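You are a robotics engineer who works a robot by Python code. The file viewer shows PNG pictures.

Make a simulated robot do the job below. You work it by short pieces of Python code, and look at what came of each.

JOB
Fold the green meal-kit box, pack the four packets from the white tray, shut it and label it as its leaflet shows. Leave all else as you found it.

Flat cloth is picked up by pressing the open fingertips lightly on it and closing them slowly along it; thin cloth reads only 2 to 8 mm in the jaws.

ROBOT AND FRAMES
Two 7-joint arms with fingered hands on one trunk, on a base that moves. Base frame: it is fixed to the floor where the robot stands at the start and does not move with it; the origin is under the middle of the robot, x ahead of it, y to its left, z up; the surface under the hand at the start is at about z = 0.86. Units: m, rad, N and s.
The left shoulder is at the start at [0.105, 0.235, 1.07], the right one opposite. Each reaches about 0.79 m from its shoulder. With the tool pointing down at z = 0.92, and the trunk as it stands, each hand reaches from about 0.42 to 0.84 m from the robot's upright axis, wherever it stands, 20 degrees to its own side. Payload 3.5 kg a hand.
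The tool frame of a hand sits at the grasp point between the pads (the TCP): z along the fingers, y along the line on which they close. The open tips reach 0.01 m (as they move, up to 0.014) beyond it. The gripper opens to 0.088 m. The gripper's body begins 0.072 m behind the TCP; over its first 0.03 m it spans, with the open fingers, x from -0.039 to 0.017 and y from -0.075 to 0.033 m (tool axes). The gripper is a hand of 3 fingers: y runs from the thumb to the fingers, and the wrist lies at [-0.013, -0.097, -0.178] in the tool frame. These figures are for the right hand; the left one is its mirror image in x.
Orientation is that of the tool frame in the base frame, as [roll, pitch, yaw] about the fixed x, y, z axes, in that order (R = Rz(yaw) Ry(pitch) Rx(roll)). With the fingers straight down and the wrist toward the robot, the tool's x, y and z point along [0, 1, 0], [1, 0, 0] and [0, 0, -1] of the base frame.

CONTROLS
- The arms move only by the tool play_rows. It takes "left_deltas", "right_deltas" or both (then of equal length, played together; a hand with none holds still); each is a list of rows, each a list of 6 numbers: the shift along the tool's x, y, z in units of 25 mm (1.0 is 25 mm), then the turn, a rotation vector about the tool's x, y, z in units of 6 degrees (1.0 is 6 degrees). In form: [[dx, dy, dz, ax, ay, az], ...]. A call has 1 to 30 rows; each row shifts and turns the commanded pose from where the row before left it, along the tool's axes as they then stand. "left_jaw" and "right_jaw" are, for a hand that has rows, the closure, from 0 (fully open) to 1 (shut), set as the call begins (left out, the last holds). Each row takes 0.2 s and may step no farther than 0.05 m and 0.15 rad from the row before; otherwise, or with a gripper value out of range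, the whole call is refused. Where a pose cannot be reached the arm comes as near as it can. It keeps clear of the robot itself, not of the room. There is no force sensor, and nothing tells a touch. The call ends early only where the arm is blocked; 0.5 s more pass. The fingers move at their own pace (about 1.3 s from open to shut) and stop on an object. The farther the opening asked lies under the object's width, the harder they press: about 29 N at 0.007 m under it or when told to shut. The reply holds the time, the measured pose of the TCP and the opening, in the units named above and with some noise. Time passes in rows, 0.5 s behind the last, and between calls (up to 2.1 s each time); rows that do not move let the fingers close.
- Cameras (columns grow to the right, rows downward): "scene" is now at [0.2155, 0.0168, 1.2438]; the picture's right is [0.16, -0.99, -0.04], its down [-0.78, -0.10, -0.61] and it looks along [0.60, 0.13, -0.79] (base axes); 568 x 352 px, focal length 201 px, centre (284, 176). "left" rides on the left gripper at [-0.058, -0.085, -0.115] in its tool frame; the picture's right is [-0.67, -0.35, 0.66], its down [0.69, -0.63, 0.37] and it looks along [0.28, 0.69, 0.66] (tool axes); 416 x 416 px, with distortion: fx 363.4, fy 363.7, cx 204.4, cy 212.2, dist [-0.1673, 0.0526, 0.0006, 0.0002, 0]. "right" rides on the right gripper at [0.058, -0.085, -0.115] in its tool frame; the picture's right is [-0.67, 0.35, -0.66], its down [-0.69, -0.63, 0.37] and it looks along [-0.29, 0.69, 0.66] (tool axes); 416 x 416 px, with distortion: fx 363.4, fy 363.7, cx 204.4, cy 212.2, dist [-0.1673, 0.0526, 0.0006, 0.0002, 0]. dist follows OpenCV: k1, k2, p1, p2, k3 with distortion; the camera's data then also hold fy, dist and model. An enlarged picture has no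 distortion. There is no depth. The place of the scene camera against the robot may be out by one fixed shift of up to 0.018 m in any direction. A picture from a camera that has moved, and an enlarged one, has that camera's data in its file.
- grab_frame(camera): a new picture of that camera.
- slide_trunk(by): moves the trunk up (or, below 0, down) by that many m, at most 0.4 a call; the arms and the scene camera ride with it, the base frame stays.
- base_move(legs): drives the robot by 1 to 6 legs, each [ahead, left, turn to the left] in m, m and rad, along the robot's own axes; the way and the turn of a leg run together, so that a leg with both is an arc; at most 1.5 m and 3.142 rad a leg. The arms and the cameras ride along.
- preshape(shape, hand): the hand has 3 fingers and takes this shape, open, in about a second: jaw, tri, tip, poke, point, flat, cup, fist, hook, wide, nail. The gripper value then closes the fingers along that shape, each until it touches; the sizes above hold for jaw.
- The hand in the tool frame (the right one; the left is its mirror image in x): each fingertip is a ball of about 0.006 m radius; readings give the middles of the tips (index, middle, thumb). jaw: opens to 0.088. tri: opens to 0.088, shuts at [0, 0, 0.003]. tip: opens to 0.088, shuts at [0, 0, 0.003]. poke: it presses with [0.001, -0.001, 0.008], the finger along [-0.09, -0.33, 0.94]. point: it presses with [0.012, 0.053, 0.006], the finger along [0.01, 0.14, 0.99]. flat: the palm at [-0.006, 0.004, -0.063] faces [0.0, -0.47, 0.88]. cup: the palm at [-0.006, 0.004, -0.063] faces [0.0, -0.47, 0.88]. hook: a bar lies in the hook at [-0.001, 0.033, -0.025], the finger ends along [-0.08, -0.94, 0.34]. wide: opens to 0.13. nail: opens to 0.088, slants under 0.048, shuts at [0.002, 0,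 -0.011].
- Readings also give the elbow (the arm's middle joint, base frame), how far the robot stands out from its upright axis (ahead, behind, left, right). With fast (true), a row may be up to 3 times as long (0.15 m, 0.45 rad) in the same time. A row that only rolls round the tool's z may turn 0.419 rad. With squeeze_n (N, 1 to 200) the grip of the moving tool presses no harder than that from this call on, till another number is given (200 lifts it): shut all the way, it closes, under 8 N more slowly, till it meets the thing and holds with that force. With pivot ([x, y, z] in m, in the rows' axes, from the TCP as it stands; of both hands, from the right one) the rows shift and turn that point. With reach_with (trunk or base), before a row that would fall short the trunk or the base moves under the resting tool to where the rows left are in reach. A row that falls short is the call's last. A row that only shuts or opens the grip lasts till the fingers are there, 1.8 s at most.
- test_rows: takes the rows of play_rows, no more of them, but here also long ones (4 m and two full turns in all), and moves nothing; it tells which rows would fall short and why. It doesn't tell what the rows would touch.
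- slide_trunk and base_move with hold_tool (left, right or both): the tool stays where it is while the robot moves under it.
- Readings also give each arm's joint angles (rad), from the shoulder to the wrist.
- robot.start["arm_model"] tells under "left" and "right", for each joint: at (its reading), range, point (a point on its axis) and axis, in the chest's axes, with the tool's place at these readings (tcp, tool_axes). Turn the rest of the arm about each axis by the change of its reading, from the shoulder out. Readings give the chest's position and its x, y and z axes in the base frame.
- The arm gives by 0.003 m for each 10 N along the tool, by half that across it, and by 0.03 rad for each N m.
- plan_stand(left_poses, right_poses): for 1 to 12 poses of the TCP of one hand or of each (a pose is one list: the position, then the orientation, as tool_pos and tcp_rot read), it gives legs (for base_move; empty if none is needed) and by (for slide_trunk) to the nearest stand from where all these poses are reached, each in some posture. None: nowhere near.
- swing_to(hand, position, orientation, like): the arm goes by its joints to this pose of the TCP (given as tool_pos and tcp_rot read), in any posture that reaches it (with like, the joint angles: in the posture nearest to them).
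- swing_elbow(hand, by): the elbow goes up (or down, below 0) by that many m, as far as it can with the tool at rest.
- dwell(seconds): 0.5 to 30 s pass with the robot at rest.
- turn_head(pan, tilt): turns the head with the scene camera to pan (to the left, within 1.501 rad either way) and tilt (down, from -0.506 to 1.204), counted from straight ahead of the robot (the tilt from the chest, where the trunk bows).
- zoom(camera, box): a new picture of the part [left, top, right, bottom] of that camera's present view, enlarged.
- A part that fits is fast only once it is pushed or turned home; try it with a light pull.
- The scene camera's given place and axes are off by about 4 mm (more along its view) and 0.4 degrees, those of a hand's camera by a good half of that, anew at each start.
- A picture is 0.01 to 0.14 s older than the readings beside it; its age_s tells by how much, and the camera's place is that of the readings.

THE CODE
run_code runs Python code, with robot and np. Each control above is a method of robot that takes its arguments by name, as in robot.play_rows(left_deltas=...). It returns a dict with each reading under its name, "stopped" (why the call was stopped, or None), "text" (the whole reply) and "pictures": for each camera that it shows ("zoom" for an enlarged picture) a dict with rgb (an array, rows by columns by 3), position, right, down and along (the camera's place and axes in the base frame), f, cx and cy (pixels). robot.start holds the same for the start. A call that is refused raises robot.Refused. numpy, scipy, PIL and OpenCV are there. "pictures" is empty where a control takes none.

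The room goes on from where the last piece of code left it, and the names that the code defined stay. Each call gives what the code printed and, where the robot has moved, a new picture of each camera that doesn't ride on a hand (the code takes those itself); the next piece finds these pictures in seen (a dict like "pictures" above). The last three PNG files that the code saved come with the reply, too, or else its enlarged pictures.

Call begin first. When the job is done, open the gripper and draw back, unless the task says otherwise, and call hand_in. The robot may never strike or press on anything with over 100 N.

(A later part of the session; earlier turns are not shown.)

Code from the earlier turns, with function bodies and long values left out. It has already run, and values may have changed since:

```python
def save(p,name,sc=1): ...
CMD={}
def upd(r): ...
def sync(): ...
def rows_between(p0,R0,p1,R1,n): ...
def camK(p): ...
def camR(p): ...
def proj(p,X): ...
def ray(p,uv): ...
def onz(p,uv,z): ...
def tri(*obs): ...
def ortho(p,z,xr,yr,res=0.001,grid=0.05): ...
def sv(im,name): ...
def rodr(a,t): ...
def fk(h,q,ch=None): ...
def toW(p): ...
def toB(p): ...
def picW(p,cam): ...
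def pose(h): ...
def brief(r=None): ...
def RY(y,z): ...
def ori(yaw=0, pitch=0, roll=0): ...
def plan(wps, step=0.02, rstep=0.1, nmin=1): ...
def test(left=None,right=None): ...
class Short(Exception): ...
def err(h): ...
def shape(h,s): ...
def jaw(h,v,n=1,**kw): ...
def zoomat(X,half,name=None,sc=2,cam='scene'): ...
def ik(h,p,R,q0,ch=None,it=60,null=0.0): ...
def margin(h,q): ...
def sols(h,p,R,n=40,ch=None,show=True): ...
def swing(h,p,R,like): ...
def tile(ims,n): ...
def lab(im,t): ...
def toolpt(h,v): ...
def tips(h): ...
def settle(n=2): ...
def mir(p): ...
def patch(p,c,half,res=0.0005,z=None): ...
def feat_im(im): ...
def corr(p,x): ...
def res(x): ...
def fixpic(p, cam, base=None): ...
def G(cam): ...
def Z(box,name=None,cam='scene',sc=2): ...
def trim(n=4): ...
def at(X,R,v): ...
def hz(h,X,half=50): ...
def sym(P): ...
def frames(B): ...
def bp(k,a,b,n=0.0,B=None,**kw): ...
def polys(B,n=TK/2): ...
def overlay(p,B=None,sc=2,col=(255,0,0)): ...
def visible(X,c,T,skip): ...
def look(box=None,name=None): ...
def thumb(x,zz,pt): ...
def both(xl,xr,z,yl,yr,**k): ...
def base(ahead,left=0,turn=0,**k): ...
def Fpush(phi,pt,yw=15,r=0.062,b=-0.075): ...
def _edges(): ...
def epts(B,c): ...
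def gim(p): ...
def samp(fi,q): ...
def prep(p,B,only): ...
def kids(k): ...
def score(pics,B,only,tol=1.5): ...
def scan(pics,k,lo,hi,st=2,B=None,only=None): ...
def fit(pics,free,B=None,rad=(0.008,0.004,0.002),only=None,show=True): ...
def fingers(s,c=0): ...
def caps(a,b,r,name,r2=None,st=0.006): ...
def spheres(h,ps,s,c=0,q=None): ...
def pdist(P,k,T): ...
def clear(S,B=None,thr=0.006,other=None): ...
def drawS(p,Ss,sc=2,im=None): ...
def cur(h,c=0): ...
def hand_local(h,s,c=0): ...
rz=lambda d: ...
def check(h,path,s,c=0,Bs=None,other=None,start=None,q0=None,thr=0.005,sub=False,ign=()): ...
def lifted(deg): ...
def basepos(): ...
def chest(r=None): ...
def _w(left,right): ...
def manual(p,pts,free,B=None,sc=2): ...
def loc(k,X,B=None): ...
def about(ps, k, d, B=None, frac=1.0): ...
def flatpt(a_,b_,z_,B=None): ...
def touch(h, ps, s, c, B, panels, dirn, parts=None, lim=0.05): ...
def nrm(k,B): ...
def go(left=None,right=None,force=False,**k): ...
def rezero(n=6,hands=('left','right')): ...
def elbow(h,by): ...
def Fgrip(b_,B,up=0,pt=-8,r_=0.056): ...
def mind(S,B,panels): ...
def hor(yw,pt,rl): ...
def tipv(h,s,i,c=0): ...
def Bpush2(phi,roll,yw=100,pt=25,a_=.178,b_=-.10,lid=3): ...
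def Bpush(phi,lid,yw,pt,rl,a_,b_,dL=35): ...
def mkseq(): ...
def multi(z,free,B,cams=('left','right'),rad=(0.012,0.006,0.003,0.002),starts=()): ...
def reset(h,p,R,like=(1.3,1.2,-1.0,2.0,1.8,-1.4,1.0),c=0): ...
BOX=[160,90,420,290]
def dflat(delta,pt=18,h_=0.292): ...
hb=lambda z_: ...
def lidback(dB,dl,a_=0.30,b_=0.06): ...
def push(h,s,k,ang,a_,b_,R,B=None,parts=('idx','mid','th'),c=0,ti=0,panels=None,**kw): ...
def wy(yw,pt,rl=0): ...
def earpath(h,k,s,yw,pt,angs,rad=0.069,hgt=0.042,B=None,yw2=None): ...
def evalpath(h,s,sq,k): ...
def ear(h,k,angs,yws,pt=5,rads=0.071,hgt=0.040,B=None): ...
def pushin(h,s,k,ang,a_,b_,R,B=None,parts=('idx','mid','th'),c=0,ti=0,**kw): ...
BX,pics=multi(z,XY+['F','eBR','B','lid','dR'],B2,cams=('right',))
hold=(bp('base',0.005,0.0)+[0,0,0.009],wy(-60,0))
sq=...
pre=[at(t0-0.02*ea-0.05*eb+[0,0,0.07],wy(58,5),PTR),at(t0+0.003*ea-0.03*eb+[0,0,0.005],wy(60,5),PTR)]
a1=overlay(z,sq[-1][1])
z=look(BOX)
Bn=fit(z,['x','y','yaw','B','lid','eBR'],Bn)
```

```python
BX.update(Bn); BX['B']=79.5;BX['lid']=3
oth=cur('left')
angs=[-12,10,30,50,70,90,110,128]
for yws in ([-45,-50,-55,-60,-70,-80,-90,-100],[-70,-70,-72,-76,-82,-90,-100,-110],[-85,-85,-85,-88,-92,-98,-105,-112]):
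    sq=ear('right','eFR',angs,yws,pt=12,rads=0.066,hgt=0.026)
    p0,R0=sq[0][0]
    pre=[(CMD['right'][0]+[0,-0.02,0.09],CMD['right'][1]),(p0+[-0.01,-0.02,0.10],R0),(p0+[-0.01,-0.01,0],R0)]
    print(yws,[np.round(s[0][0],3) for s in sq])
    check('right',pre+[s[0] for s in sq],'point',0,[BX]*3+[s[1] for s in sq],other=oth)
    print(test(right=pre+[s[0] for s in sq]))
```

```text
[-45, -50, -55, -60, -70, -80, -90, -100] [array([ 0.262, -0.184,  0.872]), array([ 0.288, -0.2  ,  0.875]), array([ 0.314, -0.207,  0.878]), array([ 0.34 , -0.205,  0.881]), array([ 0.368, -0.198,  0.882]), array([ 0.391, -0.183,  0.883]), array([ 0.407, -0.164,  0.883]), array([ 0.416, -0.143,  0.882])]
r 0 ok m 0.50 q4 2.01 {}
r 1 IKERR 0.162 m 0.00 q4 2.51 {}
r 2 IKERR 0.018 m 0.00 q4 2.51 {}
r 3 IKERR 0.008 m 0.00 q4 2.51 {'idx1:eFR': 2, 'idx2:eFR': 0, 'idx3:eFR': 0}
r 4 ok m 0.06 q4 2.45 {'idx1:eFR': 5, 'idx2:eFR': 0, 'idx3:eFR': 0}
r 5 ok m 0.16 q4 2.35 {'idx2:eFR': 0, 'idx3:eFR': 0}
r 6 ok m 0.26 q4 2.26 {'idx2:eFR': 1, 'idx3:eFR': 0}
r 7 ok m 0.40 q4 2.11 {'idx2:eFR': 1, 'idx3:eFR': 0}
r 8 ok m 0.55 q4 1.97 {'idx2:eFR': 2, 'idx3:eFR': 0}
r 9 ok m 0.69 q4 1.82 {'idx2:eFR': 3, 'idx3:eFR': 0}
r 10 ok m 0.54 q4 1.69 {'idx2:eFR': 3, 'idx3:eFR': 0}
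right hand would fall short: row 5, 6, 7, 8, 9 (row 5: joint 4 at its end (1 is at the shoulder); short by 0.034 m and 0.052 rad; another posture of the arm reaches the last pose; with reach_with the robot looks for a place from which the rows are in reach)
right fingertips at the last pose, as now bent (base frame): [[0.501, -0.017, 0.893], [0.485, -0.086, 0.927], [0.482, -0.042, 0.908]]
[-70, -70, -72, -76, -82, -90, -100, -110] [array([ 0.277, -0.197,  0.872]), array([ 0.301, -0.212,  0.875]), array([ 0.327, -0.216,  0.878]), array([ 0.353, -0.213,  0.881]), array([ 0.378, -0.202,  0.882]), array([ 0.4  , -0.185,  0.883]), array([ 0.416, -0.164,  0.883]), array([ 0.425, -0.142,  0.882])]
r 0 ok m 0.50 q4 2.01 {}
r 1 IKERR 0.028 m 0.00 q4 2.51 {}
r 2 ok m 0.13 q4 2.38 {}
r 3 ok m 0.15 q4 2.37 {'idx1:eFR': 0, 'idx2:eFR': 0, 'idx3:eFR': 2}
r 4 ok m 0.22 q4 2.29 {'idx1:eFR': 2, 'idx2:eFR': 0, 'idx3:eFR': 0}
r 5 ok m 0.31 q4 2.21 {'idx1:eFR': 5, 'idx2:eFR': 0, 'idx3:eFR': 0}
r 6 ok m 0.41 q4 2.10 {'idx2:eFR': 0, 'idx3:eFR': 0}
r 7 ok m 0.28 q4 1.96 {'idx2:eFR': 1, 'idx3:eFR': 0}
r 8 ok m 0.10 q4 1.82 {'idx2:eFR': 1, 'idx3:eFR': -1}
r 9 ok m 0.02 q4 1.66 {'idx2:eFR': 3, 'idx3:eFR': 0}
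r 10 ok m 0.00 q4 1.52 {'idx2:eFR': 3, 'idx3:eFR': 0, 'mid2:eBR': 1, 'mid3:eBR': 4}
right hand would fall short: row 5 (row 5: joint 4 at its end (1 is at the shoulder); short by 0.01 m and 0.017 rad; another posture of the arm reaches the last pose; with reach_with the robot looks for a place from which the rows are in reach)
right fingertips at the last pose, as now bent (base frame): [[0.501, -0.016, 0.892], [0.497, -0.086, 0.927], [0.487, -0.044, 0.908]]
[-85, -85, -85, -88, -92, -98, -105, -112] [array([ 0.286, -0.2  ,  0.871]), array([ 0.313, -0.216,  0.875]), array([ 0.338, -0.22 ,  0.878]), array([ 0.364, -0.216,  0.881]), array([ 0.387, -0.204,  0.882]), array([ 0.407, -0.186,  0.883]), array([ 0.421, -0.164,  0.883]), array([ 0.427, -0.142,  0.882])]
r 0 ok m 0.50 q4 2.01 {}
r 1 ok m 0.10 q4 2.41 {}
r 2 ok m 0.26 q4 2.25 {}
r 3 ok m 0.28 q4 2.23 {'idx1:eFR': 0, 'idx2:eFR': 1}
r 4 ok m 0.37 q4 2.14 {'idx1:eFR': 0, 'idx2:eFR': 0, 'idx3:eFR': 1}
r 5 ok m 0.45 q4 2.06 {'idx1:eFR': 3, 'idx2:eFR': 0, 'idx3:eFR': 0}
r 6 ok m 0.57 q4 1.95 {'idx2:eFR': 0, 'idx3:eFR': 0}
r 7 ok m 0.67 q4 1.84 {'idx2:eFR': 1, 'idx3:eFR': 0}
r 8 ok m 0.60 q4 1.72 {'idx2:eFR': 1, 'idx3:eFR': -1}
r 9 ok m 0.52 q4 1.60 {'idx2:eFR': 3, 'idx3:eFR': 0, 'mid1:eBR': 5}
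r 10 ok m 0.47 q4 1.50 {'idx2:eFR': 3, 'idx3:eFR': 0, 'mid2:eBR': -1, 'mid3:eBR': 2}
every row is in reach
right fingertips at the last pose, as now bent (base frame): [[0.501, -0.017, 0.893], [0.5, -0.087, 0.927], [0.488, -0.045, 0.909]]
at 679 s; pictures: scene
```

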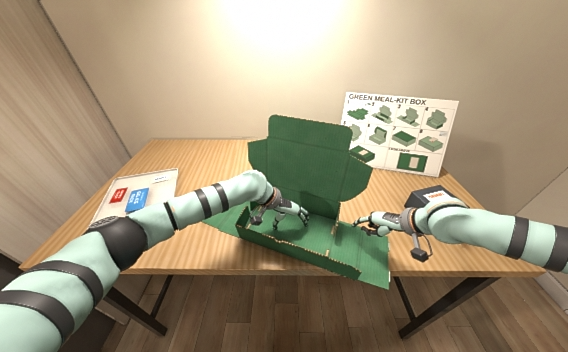

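```python
def ear2(h,k,angs,yws,rls,pt=12,rad=0.066,hgt=0.026,B=None):
    sg=1 if k[-1]=='L' else -1;sa=1 if k[1]=='B' else -1
    return [push(h,'point',k,e,sa*(.086+hgt),sg*(.131+rad),wy(y_,pt,r_),B=B) for e,y_,r_ in zip(angs,yws,rls)]
for yws,rls in (([85,85,85,85,88,92,96,100],[-15,-15,-12,-8,-4,0,0,0]),([90,90,90,90,90,92,96,100],[-20,-20,-15,-10,-5,0,0,0])):
    sq=ear2('right','eFR',angs,yws,rls)
    p0,R0=sq[0][0]
    pre=[(CMD['right'][0]+[0,-0.02,0.09],CMD['right'][1]),(p0+[-0.0,-0.03,0.10],R0),(p0+[-0.005,-0.01,0],R0)]
    print(yws,[np.round(s[0][0],3) for s in sq])
    check('right',pre+[s[0] for s in sq],'point',0,[BX]*3+[s[1] for s in sq],other=oth)
    print(test(right=pre+[s[0] for s in sq]))
```

```text
[85, 85, 85, 85, 88, 92, 96, 100] [array([ 0.296, -0.206,  0.876]), array([ 0.319, -0.218,  0.879]), array([ 0.341, -0.221,  0.881]), array([ 0.363, -0.216,  0.883]), array([ 0.384, -0.204,  0.883]), array([ 0.402, -0.185,  0.883]), array([ 0.412, -0.164,  0.883]), array([ 0.416, -0.143,  0.882])]
r 0 ok m 0.50 q4 2.01 {}
r 1 ok m 0.05 q4 2.47 {}
r 2 ok m 0.19 q4 2.33 {}
r 3 ok m 0.19 q4 2.32 {'idx1:eFR': 0, 'idx2:eFR': 0, 'idx3:eFR': 0}
r 4 ok m 0.26 q4 2.26 {'idx1:eFR': 4, 'idx2:eFR': 1, 'idx3:eFR': 0}
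r 5 ok m 0.35 q4 2.17 {'idx2:eFR': 1, 'idx3:eFR': 0}
r 6 ok m 0.44 q4 2.07 {'idx2:eFR': 1, 'idx3:eFR': 0}
r 7 ok m 0.57 q4 1.94 {'idx2:eFR': 1, 'idx3:eFR': 0}
r 8 ok m 0.54 q4 1.81 {'idx2:eFR': 1, 'idx3:eFR': -1}
r 9 ok m 0.51 q4 1.74 {'idx2:eFR': 3, 'idx3:eFR': 0}
r 10 ok m 0.50 q4 1.69 {'idx2:eFR': 3, 'idx3:eFR': 0}
every row is in reach
right fingertips at the last pose, as now bent (base frame): [[0.501, -0.017, 0.893], [0.485, -0.085, 0.927], [0.482, -0.042, 0.908]]
[90, 90, 90, 90, 90, 92, 96, 100] [array([ 0.302, -0.207,  0.877]), array([ 0.324, -0.219,  0.88 ]), array([ 0.346, -0.222,  0.882]), array([ 0.368, -0.217,  0.883]), array([ 0.386, -0.204,  0.884]), array([ 0.402, -0.185,  0.883]), array([ 0.412, -0.164,  0.883]), array([ 0.416, -0.143,  0.882])]
r 0 ok m 0.50 q4 2.01 {}
r 1 ok m 0.06 q4 2.45 {}
r 2 ok m 0.20 q4 2.31 {}
r 3 ok m 0.21 q4 2.31 {'idx1:eFR': 1, 'idx2:eFR': 0, 'idx3:eFR': 0}
r 4 ok m 0.27 q4 2.24 {'idx2:eFR': 2, 'idx3:eFR': 0}
r 5 ok m 0.37 q4 2.14 {'idx2:eFR': 1, 'idx3:eFR': 0}
r 6 ok m 0.48 q4 2.03 {'idx2:eFR': 1, 'idx3:eFR': 0}
r 7 ok m 0.59 q4 1.92 {'idx2:eFR': 1, 'idx3:eFR': 0}
r 8 ok m 0.57 q4 1.81 {'idx2:eFR': 1, 'idx3:eFR': -1}
r 9 ok m 0.55 q4 1.74 {'idx2:eFR': 3, 'idx3:eFR': 0}
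r 10 ok m 0.53 q4 1.69 {'idx2:eFR': 3, 'idx3:eFR': 0}
every row is in reach
right fingertips at the last pose, as now bent (base frame): [[0.501, -0.017, 0.892], [0.485, -0.085, 0.927], [0.482, -0.042, 0.908]]
at 681 s; pictures: scene
```

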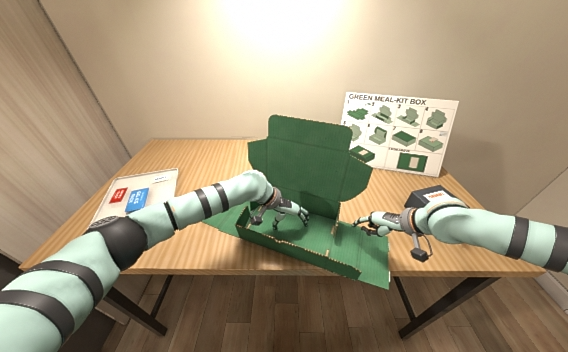

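```python
pre[1]=(p0+[0.005,-0.05,0.085],R0)
check('right',pre+[sq[0][0]],'point',0,BX,other=oth,sub=True)
go(right=pre,step=0.02)
go(right=sq[0][0])
z=look(BOX);a1=overlay(z)
go(right=[s[0] for s in sq[1:3]],step=0.006,rstep=0.05)
z=look(BOX); sv(np.vstack([a1,overlay(z,sq[2][1])]),'a.png')
```

```text
r 0 ok m 0.50 q4 2.01 {}
r 1 ok m 0.13 q4 2.38 {}
r 2 ok m 0.21 q4 2.31 {'idx3:eFR': 4}
r 3 ok m 0.21 q4 2.31 {}
right [ 0.2955 -0.2183  0.8744] err mm [-1.6 -1.1 -2.9] deg [-0.2 -0.1 -0.2] w 0.0807 q [ 0.29  1.47 -0.87  2.32  0.78 -0.32 -0.02]
right [ 0.3008 -0.2059  0.8762] err mm [-1.3  1.3 -1.1] deg [-0.3  0.1 -0.3] w 0.0807 q [ 0.31  1.43 -0.87  2.32  0.79 -0.38  0.  ]
right [ 0.3459 -0.2216  0.8816] err mm [-0.3  0.5 -0.3] deg [-0.2 -0.3  0.3] w 0.0807 q [ 0.8   1.5  -1.32  2.16  1.34 -0.18 -0.42]
at 690 s; pictures: scene, a.png
```

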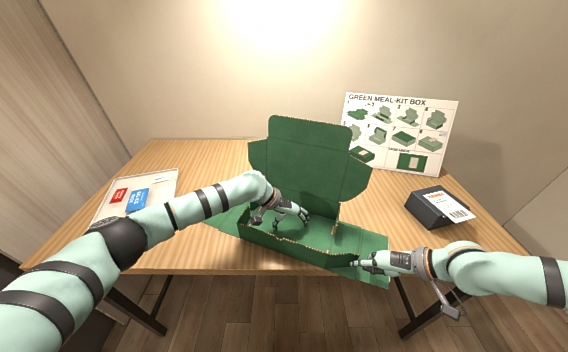

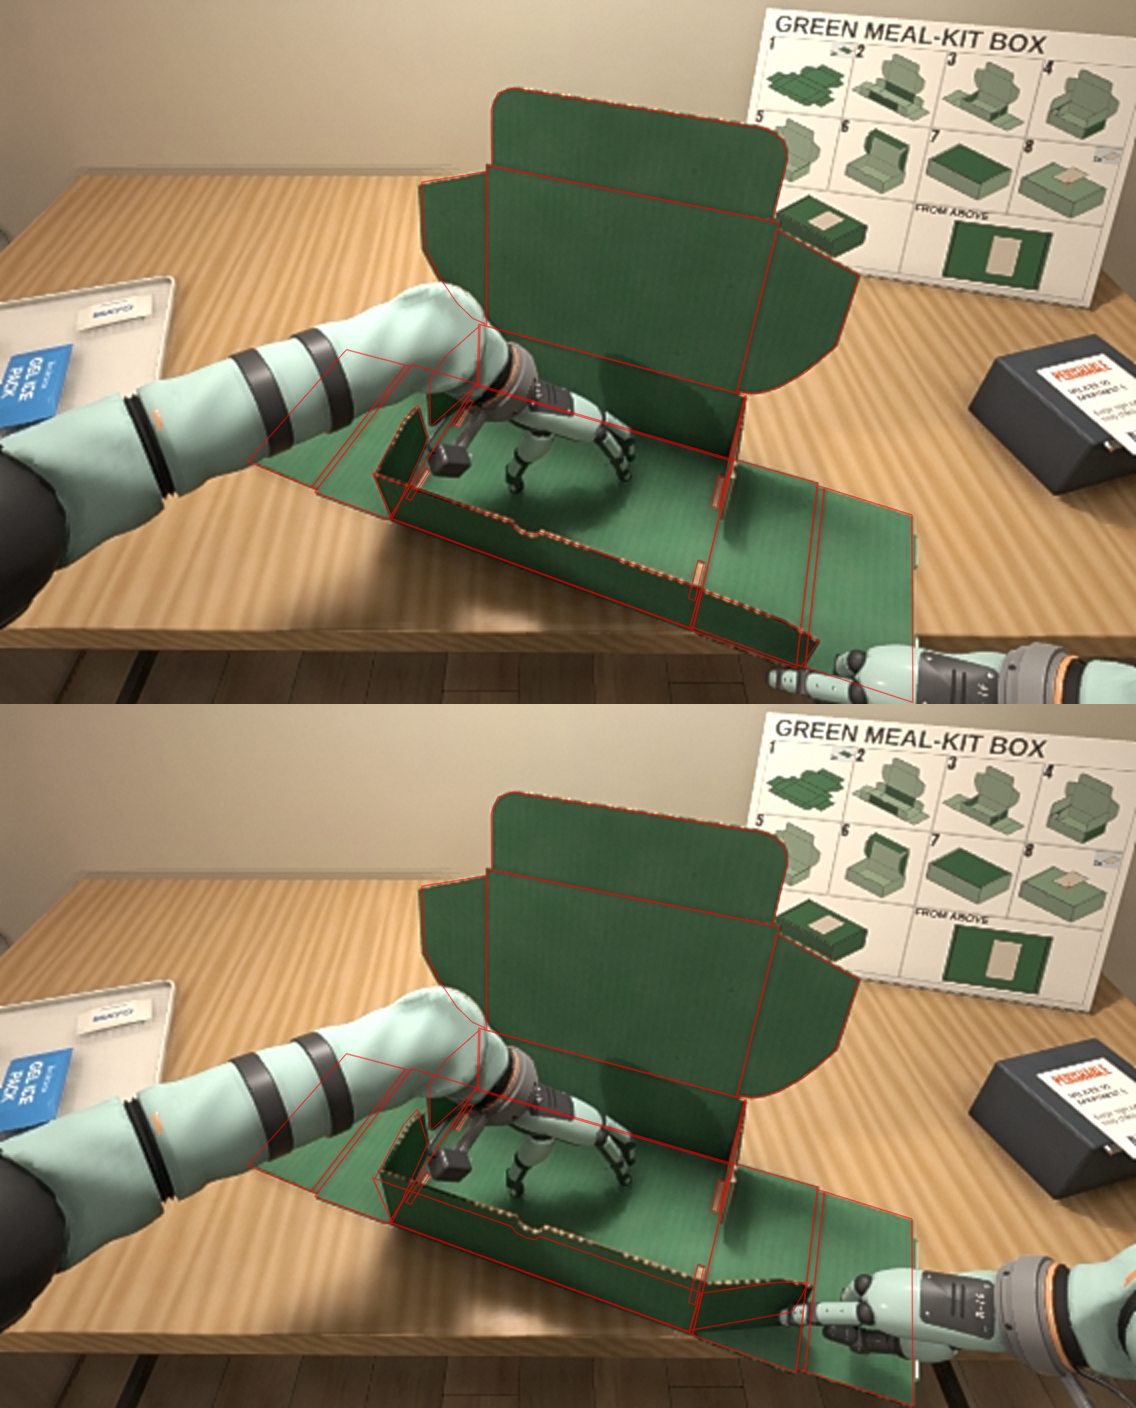

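```python
Bn=fit(z,['F','eFR'],dict(BX,F=88,eFR=27))
go(right=[s[0] for s in sq[3:5]],step=0.006,rstep=0.05)
z=look(BOX); Bn=fit(z,['x','y','yaw','F','eFR'],dict(Bn,eFR=66)); sv(overlay(z,Bn),'a.png')
```

```text
fit {'F': 88.7, 'eFR': 25.7} n 334 med 0.73
right [ 0.3847 -0.2058  0.8847] err mm [-1.7 -1.7  1.2] deg [-0.2 -0.1  0.2] w 0.0807 q [ 0.91  1.36 -1.3   1.95  2.04 -0.4  -0.8 ]
fit {'x': 0.4792, 'y': -0.0118, 'yaw': -21.3, 'F': 90.0, 'eFR': 68.2} n 334 med 0.53
at 695 s; pictures: scene, a.png
```

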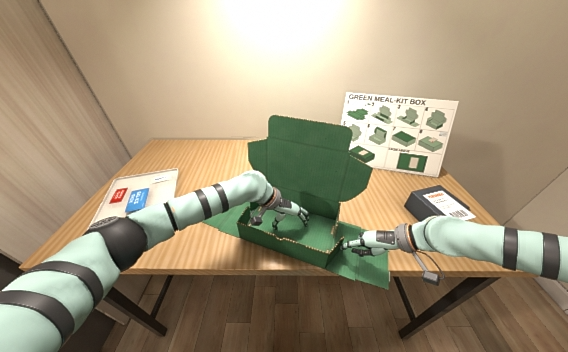

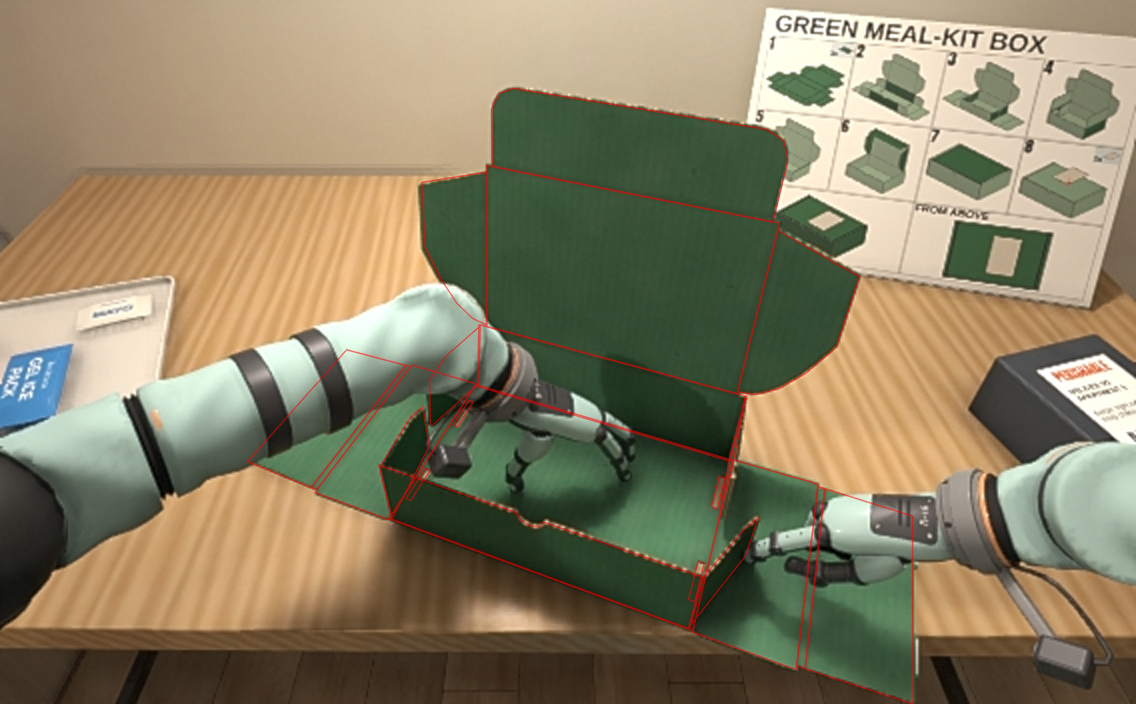

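```python
BX.update(x=Bn['x'],y=Bn['y'],yaw=Bn['yaw'],F=89)
sq=ear2('right','eFR',[60,90,110,128],[90,92,96,100],[-5,0,0,0])
check('right',[s[0] for s in sq[1:]],'point',0,[s[1] for s in sq[1:]],other=oth)
go(right=[s[0] for s in sq[1:]],step=0.006,rstep=0.05)
z=look(BOX);a1=overlay(z,sq[-1][1])
go(right=[s[0] for s in sq[:3][::-1]],step=0.012,rstep=0.07)
z=look(BOX); Bn=scan(z,'eFR',60,120); Bn=fit(z,['x','y','yaw','F','eFR'],Bn); sv(np.vstack([a1,overlay(z,Bn)]),'a.png')
```

```text
r 0 ok m 0.64 q4 1.78 {'idx2:eFR': 2, 'idx3:eFR': 0}
r 1 ok m 0.61 q4 1.71 {'idx2:eFR': 2, 'idx3:eFR': 0}
r 2 ok m 0.59 q4 1.67 {'idx2:eFR': 2, 'idx3:eFR': 0}
right [ 0.4153 -0.1447  0.8756] err mm [-2.5 -0.2 -0.7] deg [ 0.1 -0.1 -0.2] w 0.0002 q [ 1.    1.1  -1.27  1.7   2.26 -0.67 -0.89]
right [ 0.3771 -0.2134  0.8777] err mm [-2.2 -1.1  0.4] deg [ 0.1 -0.2  0.1] w 0.0002 q [ 0.84  1.37 -1.26  1.95  2.08 -0.39 -0.88]
scan eFR 88.0 score 0.94 med 0.17
fit {'x': 0.4792, 'y': -0.0113, 'yaw': -21.4, 'F': 89.1, 'eFR': 88.6} n 330 med 0.68
at 703 s; pictures: scene, a.png
```

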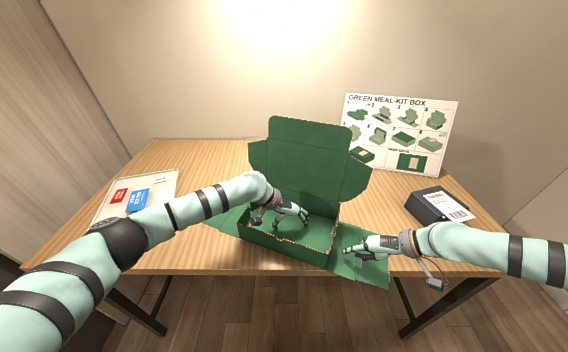

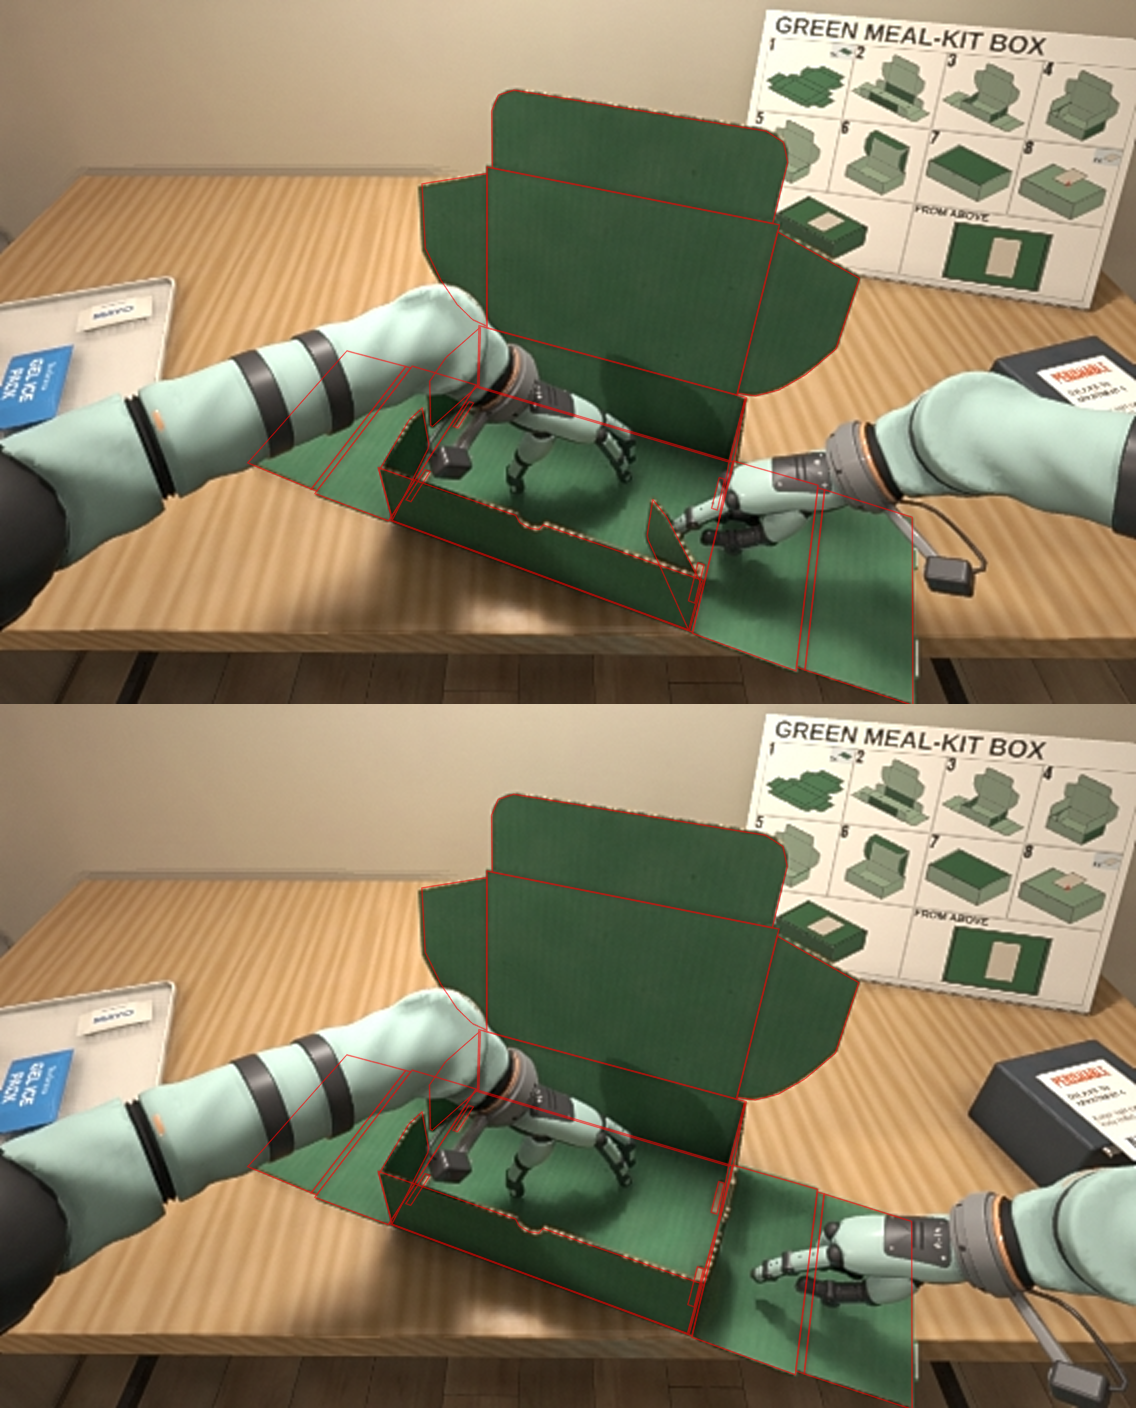

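```python
BX.update(Bn)
go(right=(CMD['right'][0]+[0,-0.03,0.10],None))
for s,c in (('jaw',0),('jaw',0.3),('jaw',0.6),('jaw',1),('wide',0),('nail',0.47),('point',0),('hook',0),('flat',0),('poke',0)):
    try: print(s,c,np.round(fingers(s,c)*1000).astype(int).tolist())
    except Exception as e: print(s,c,e)
P,r,n=hand_local('right','jaw',0)
for k in np.unique(n): print(k,np.round(P[n==k].min(0)*1000),np.round(P[n==k].max(0)*1000),np.round(r[n==k].max()*1000))
```

```text
right [ 0.3755 -0.2404  0.9775] err mm [-3.8  1.9  0.2] deg [ 0.1 -0.   0.1] w 0.0002 q [ 0.96  1.6  -1.15  2.06  2.34 -0.58 -0.84]
jaw 0 [[6, 38, -31], [6, 45, -11], [6, 49, 2], [-10, 50, -34], [-10, 52, -12], [-10, 50, 3], [0, -36, -45], [0, -46, -16], [0, -50, 1]]
jaw 0.3 [[6, 30, -31], [6, 34, -10], [6, 36, 2], [-10, 43, -32], [-10, 41, -10], [-9, 37, 3], [0, -33, -45], [0, -37, -15], [0, -37, 2]]
jaw 0.6 [[5, 22, -30], [5, 22, -10], [5, 23, 3], [-9, 36, -30], [-9, 29, -8], [-9, 23, 3], [0, -29, -45], [0, -27, -15], [0, -24, 2]]
jaw 1 [[5, 12, -30], [5, 7, -9], [5, 5, 3], [-9, 27, -27], [-9, 14, -6], [-9, 5, 3], [0, -24, -45], [0, -15, -14], [0, -7, 3]]
wide 0 too many indices for array: array is 1-dimensional, but 3 were indexed
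nail 0.47 [[2, 48, -36], [1, 40, -16], [0, 29, -10], [-9, 26, -27], [-8, 1, -28], [-7, -3, -40], [0, -39, -46], [0, -47, -19], [0, -29, -10]]
point 0 [[10, 47, -35], [11, 54, -15], [12, 54, -1], [-9, 22, -25], [-8, 0, -28], [-8, -7, -43], [10, -11, -52], [15, 15, -30], [16, 28, -23]]
hook 0 [[6, 53, -40], [6, 44, -18], [6, 31, -12], [-9, 55, -37], [-9, 46, -13], [-8, 33, -7], [27, 5, -65], [35, 27, -48], [40, 42, -36]]
flat 0 [[8, 54, -42], [10, 69, -27], [11, 78, -18], [-10, 60, -43], [-10, 79, -26], [-9, 89, -16], [24, 7, -66], [30, 33, -48], [34, 48, -39]]
poke 0 [[4, 18, -29], [3, 9, -8], [2, 0, 3], [-9, 31, -27], [-8, 5, -24], [-8, -3, -36], [6, -34, -43], [13, -11, -22], [9, 1, -33]]
cam [  62.  -97. -127.] [  62.  -97. -127.] 21.0
disc [ -37.  -83. -148.] [  11.  -37. -109.] 12.0
idx1 [  6.  25. -69.] [  6.  38. -31.] 8.0
idx2 [  6.  38. -31.] [  6.  45. -11.] 7.0
idx3 [  6.  45. -11.] [ 6. 49.  2.] 6.0
mid1 [-10.  27. -72.] [-10.  50. -34.] 8.0
mid2 [-10.  50. -34.] [-10.  52. -12.] 7.0
mid3 [-10.  50. -12.] [-10.  52.   3.] 6.0
mount [  16.  -92. -122.] [  50.  -76. -122.] 7.0
palm [ -15.  -45. -115.] [  5.  18. -77.] 16.0
th1 [  0. -36. -85.] [  2. -28. -45.] 14.0
th2 [  0. -46. -45.] [  0. -36. -16.] 8.0
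th3 [  0. -50. -16.] [  0. -46.   1.] 7.0
wrist [ -13.  -97. -178.] [ -13.  -76. -150.] 46.0
at 706 s; pictures: scene
```

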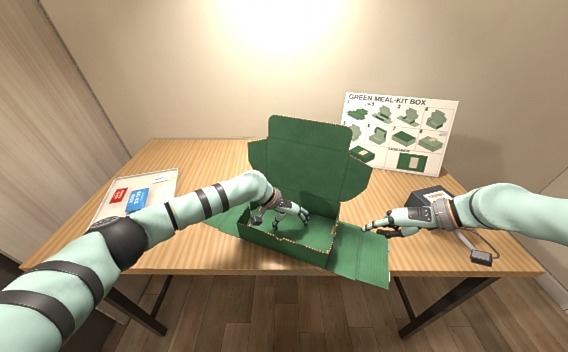

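```python
def side(h,angs,yws,pts,a_=-0.066,b_=0.228,rls=None,B=None,Ts=None):
    sd='L' if h=='left' else 'R';sg=1 if sd=='L' else -1;out=[];rls=rls or [0]*len(angs)
    for i,(e,y_,p_,r_) in enumerate(zip(angs,yws,pts,rls)):
        Bq=dict(B or BX);Bq['S'+sd]=e
        if Ts: Bq['T'+sd]=Bq['I'+sd]=Ts[i]
        aa=a_[i] if isinstance(a_,list) else a_
        R=wy(-sg*y_,p_,r_);ps=at(bp('I'+sd,aa,sg*b_,-0.008,B=Bq),R,tipv(h,'point',0,0))
        out.append((touch(h,ps,'point',0,Bq,['S'+sd,'T'+sd,'I'+sd],nrm('I'+sd,Bq),('idx',),0.03),Bq))
    return out
angs=[0,12,25,40,55,70,82,92]
for yws,pts in (([60,60,62,66,72,78,84,88],[55,55,52,47,42,36,30,28]),([75,75,75,78,80,84,88,90],[58,58,54,48,42,36,30,28])):
    sq=side('right',angs,yws,pts,Ts=[0,1,3,4,5,5,5,5])
    p0,R0=sq[0][0];hd=R0.apply([0,0.5,0.87]);hd[2]=0;hd/=np.linalg.norm(hd)
    pre=[(p0-hd*0.06+[-0.02,0,0.09],wy(yws[0]+10,35)),(p0-hd*0.06+[-0.02,0,-0.012],R0),(p0+[0,0,-0.012],R0)]
    print(yws,[np.round(s[0][0],3) for s in sq])
    check('right',pre+[s[0] for s in sq],'point',0,[BX]*3+[s[1] for s in sq],other=oth,thr=0.008)
    print(test(right=pre+[s[0] for s in sq]))
```

```text
[60, 60, 62, 66, 72, 78, 84, 88] [array([ 0.319, -0.228,  0.794]), array([ 0.318, -0.229,  0.822]), array([ 0.319, -0.226,  0.851]), array([ 0.324, -0.217,  0.879]), array([ 0.332, -0.204,  0.9  ]), array([ 0.342, -0.189,  0.917]), array([ 0.352, -0.175,  0.928]), array([ 0.361, -0.161,  0.931])]
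r 0 ok m 0.00 q4 2.16 {}
r 1 ok m 0.00 q4 1.62 {}
r 2 ok m 0.11 q4 1.58 {}
r 3 ok m 0.12 q4 1.64 {'idx1:IR': 0, 'idx2:IR': 0, 'idx3:IR': 6, 'mid1:IR': 4}
r 4 ok m 0.14 q4 1.75 {'idx1:IR': 0, 'idx2:IR': 0, 'idx3:IR': 2}
r 5 ok m 0.21 q4 1.89 {'idx1:IR': 3, 'idx2:IR': 0, 'idx3:IR': 0}
r 6 ok m 0.28 q4 2.01 {'idx3:TR': 8, 'idx1:IR': 7, 'idx2:IR': 0, 'idx3:IR': 0}
r 7 ok m 0.31 q4 2.07 {'idx3:TR': 8, 'idx2:IR': 3, 'idx3:IR': 0}
r 8 ok m 0.34 q4 2.10 {'idx3:TR': 8, 'idx2:IR': 5, 'idx3:IR': 0}
r 9 ok m 0.39 q4 2.09 {'idx3:TR': 8, 'idx2:IR': 6, 'idx3:IR': 0}
r 10 ok m 0.43 q4 2.06 {'idx3:TR': 8, 'idx3:IR': 0}
every row is in reach
right fingertips at the last pose, as now bent (base frame): [[0.45, -0.025, 0.956], [0.416, -0.094, 0.97], [0.425, -0.048, 0.962]]
[75, 75, 75, 78, 80, 84, 88, 90] [array([ 0.328, -0.229,  0.794]), array([ 0.328, -0.23 ,  0.823]), array([ 0.328, -0.227,  0.85 ]), array([ 0.332, -0.219,  0.878]), array([ 0.337, -0.206,  0.9  ]), array([ 0.346, -0.19 ,  0.917]), array([ 0.355, -0.176,  0.928]), array([ 0.363, -0.161,  0.931])]
r 0 ok m 0.00 q4 1.95 {}
r 1 ok m 0.00 q4 1.38 {}
r 2 ok m 0.13 q4 1.36 {}
r 3 ok m 0.14 q4 1.42 {'idx1:IR': 0, 'idx2:IR': 0, 'idx3:IR': 6, 'mid1:IR': 7}
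r 4 ok m 0.17 q4 1.54 {'idx1:IR': 0, 'idx2:IR': 0, 'idx3:IR': 0}
r 5 ok m 0.27 q4 1.71 {'idx1:IR': 4, 'idx2:IR': 0, 'idx3:IR': 0}
r 6 ok m 0.40 q4 1.85 {'idx3:TR': 8, 'idx2:IR': 0, 'idx3:IR': 0}
r 7 ok m 0.54 q4 1.96 {'idx3:TR': 8, 'idx2:IR': 3, 'idx3:IR': 0}
r 8 ok m 0.50 q4 2.01 {'idx3:TR': 8, 'idx2:IR': 5, 'idx3:IR': 0}
r 9 ok m 0.49 q4 2.02 {'idx3:TR': 8, 'idx2:IR': 6, 'idx3:IR': 0}
r 10 ok m 0.50 q4 2.01 {'idx3:TR': 8, 'idx2:IR': 8, 'idx3:IR': 0}
every row is in reach
right fingertips at the last pose, as now bent (base frame): [[0.45, -0.026, 0.956], [0.418, -0.096, 0.97], [0.426, -0.05, 0.962]]
at 709 s; pictures: scene
```

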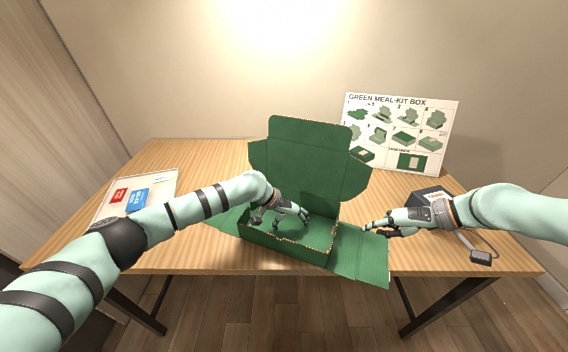

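```python
yws,pts=[58,58,62,66,72,78,84,88],[52,52,50,46,42,36,30,28]
sq=side('right',angs,yws,pts,a_=[-0.070]*4+[-0.066,-0.063,-0.06,-0.06],b_=0.234,Ts=[0,1,3,4,5,5,5,5])
p0,R0=sq[0][0];hd=R0.apply([0,0.5,0.87]);hd[2]=0;hd/=np.linalg.norm(hd)
pre=[(p0-hd*0.05+[-0.02,-0.02,0.12],wy(75,35)),(p0-hd*0.05+[-0.02,0,-0.010],R0),(p0+[0,0,-0.010],R0)]
check('right',pre+[s[0] for s in sq],'point',0,[BX]*3+[s[1] for s in sq],other=oth,thr=0.010,sub=True)
go(right=pre[:2],step=0.015,rstep=0.08)
z=look([160,120,440,330]);sv(drawS(z,[cur('right')],im=overlay(z)),'a.png');save(G('right'),'b.png',2)
```

```text
r 0 ok m 0.00 q4 2.15 {}
r 1 ok m 0.00 q4 1.70 {}
r 2 ok m 0.08 q4 1.66 {}
r 3 ok m 0.09 q4 1.71 {'idx1:IR': 0, 'idx2:IR': 0, 'idx3:IR': 7, 'mid1:IR': 7}
r 4 ok m 0.11 q4 1.83 {'idx1:IR': 0, 'idx2:IR': 0, 'idx3:IR': 3}
r 5 ok m 0.14 q4 1.93 {'idx1:IR': 2, 'idx2:IR': 0, 'idx3:IR': 0}
r 6 ok m 0.18 q4 2.04 {'idx1:IR': 7, 'idx2:IR': 0, 'idx3:IR': 0}
r 7 ok m 0.19 q4 2.08 {'idx2:IR': 3, 'idx3:IR': 0}
r 8 ok m 0.21 q4 2.10 {'idx2:IR': 5, 'idx3:IR': 0}
r 9 ok m 0.26 q4 2.09 {'idx2:IR': 6, 'idx3:IR': 0}
r 10 ok m 0.30 q4 2.05 {'idx2:IR': 8, 'idx3:IR': 0}
right [ 0.2483 -0.2602  0.7848] err mm [-1.4  2.2  0.5] deg [-0.2  0.1  0.1] w 0.0002 q [-0.49  0.36  0.07  1.72  2.58 -1.   -1.8 ]
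at 716 s; pictures: scene, a.png, b.png
```

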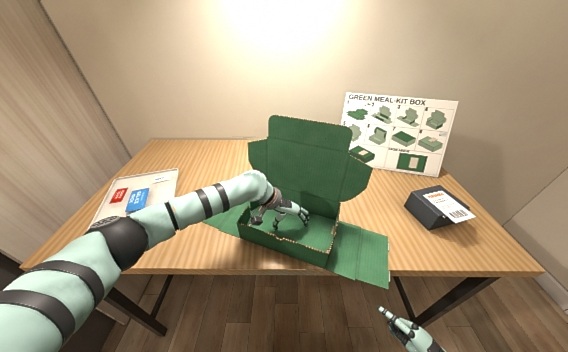

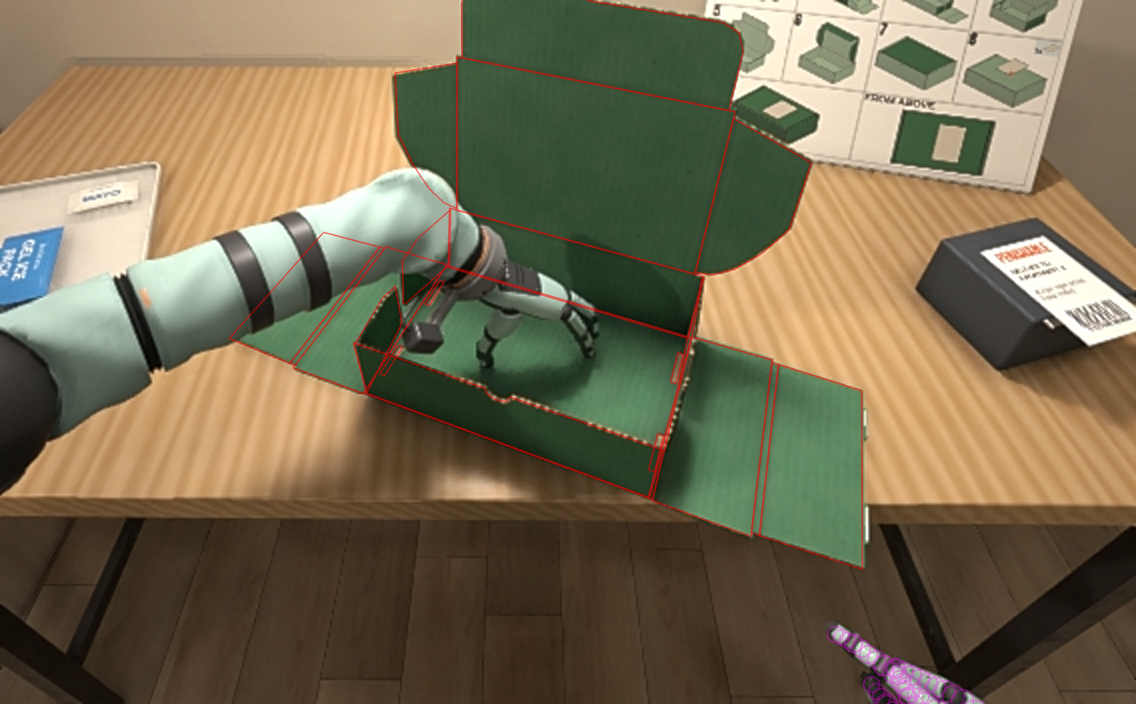

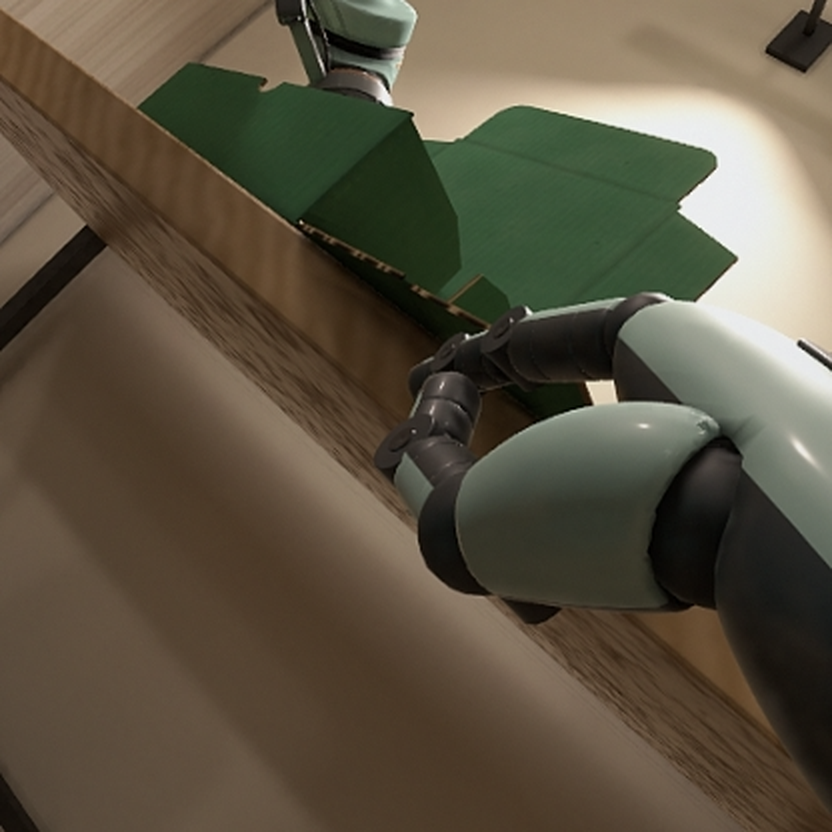

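```python
check('right',pre[2:]+[s[0] for s in sq],'point',0,[BX]+[s[1] for s in sq],other=oth,thr=0.010,ign=('idx',))
print(test(right=pre[2:]+[s[0] for s in sq]))
go(right=pre[2],step=0.01)
go(right=[s[0] for s in sq[:4]],step=0.008,rstep=0.05)
z=look([160,120,440,330]);sv(overlay(z,sq[3][1]),'a.png');save(G('right'),'b.png',2)
```

```text
r 0 ok m 0.39 q4 1.66 {}
r 1 ok m 0.41 q4 1.70 {'mid1:IR': 7}
r 2 ok m 0.45 q4 1.82 {}
r 3 ok m 0.50 q4 1.92 {}
r 4 ok m 0.48 q4 2.03 {}
r 5 ok m 0.44 q4 2.07 {}
r 6 ok m 0.43 q4 2.09 {}
r 7 ok m 0.45 q4 2.06 {}
r 8 ok m 0.49 q4 2.02 {}
every row is in reach
right fingertips at the last pose, as now bent (base frame): [[0.456, -0.028, 0.961], [0.422, -0.097, 0.976], [0.43, -0.052, 0.968]]
right [ 0.3081 -0.2321  0.7845] err mm [-1.8  0.5  0.2] deg [-0.3  0.1  0. ] w 0.0002 q [-0.34  0.33  0.01  1.68  2.45 -0.87 -1.76]
right [ 0.3159 -0.2198  0.8816] err mm [-2.4 -0.3 -2.1] deg [ 0.  -0.1 -0.2] w 0.0002 q [-0.32  0.73 -0.1   2.05  2.24 -0.56 -1.37]
at 724 s; pictures: scene, a.png, b.png
```

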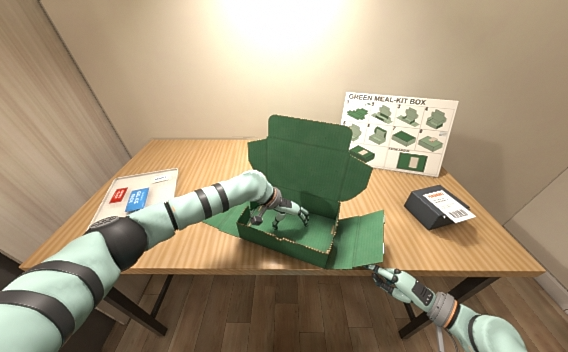

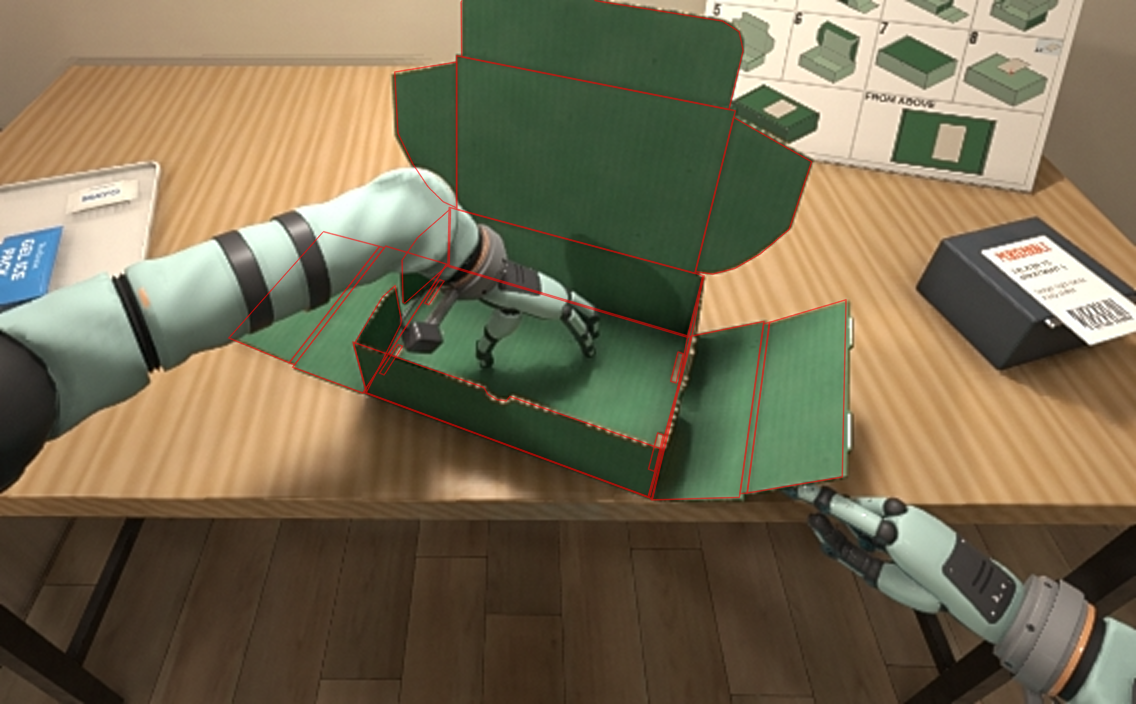

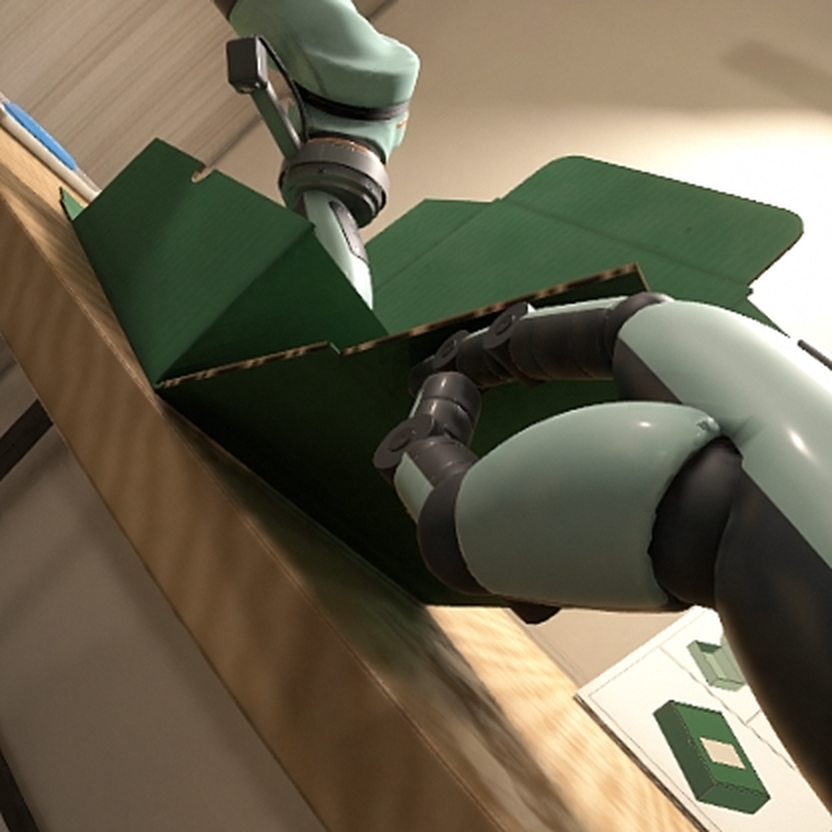

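```python
go(right=[s[0] for s in sq[4:]],step=0.008,rstep=0.05)
z=look(BOX);pr=G('right');pl=G('left');Bn=fit([z,pr,pl],['x','y','yaw','SR','TR','IR','F'],sq[-1][1]);sv(overlay(z,Bn),'a.png');sv(np.hstack([overlay(pl,Bn),overlay(pr,Bn)]),'b.png')
```

```text
right [ 0.3664 -0.1637  0.9374] err mm [-0.4 -1.7  0.6] deg [0.1 0.1 0.1] w 0.0805 q [ 0.37  1.18 -0.57  2.05  2.05 -0.62 -0.72]
fit {'x': 0.4803, 'y': -0.0113, 'yaw': -21.4, 'SR': 89.2, 'TR': 8.8, 'IR': 10.4, 'F': 88.0} n 428 med 0.59
at 730 s; pictures: scene, a.png, b.png
```

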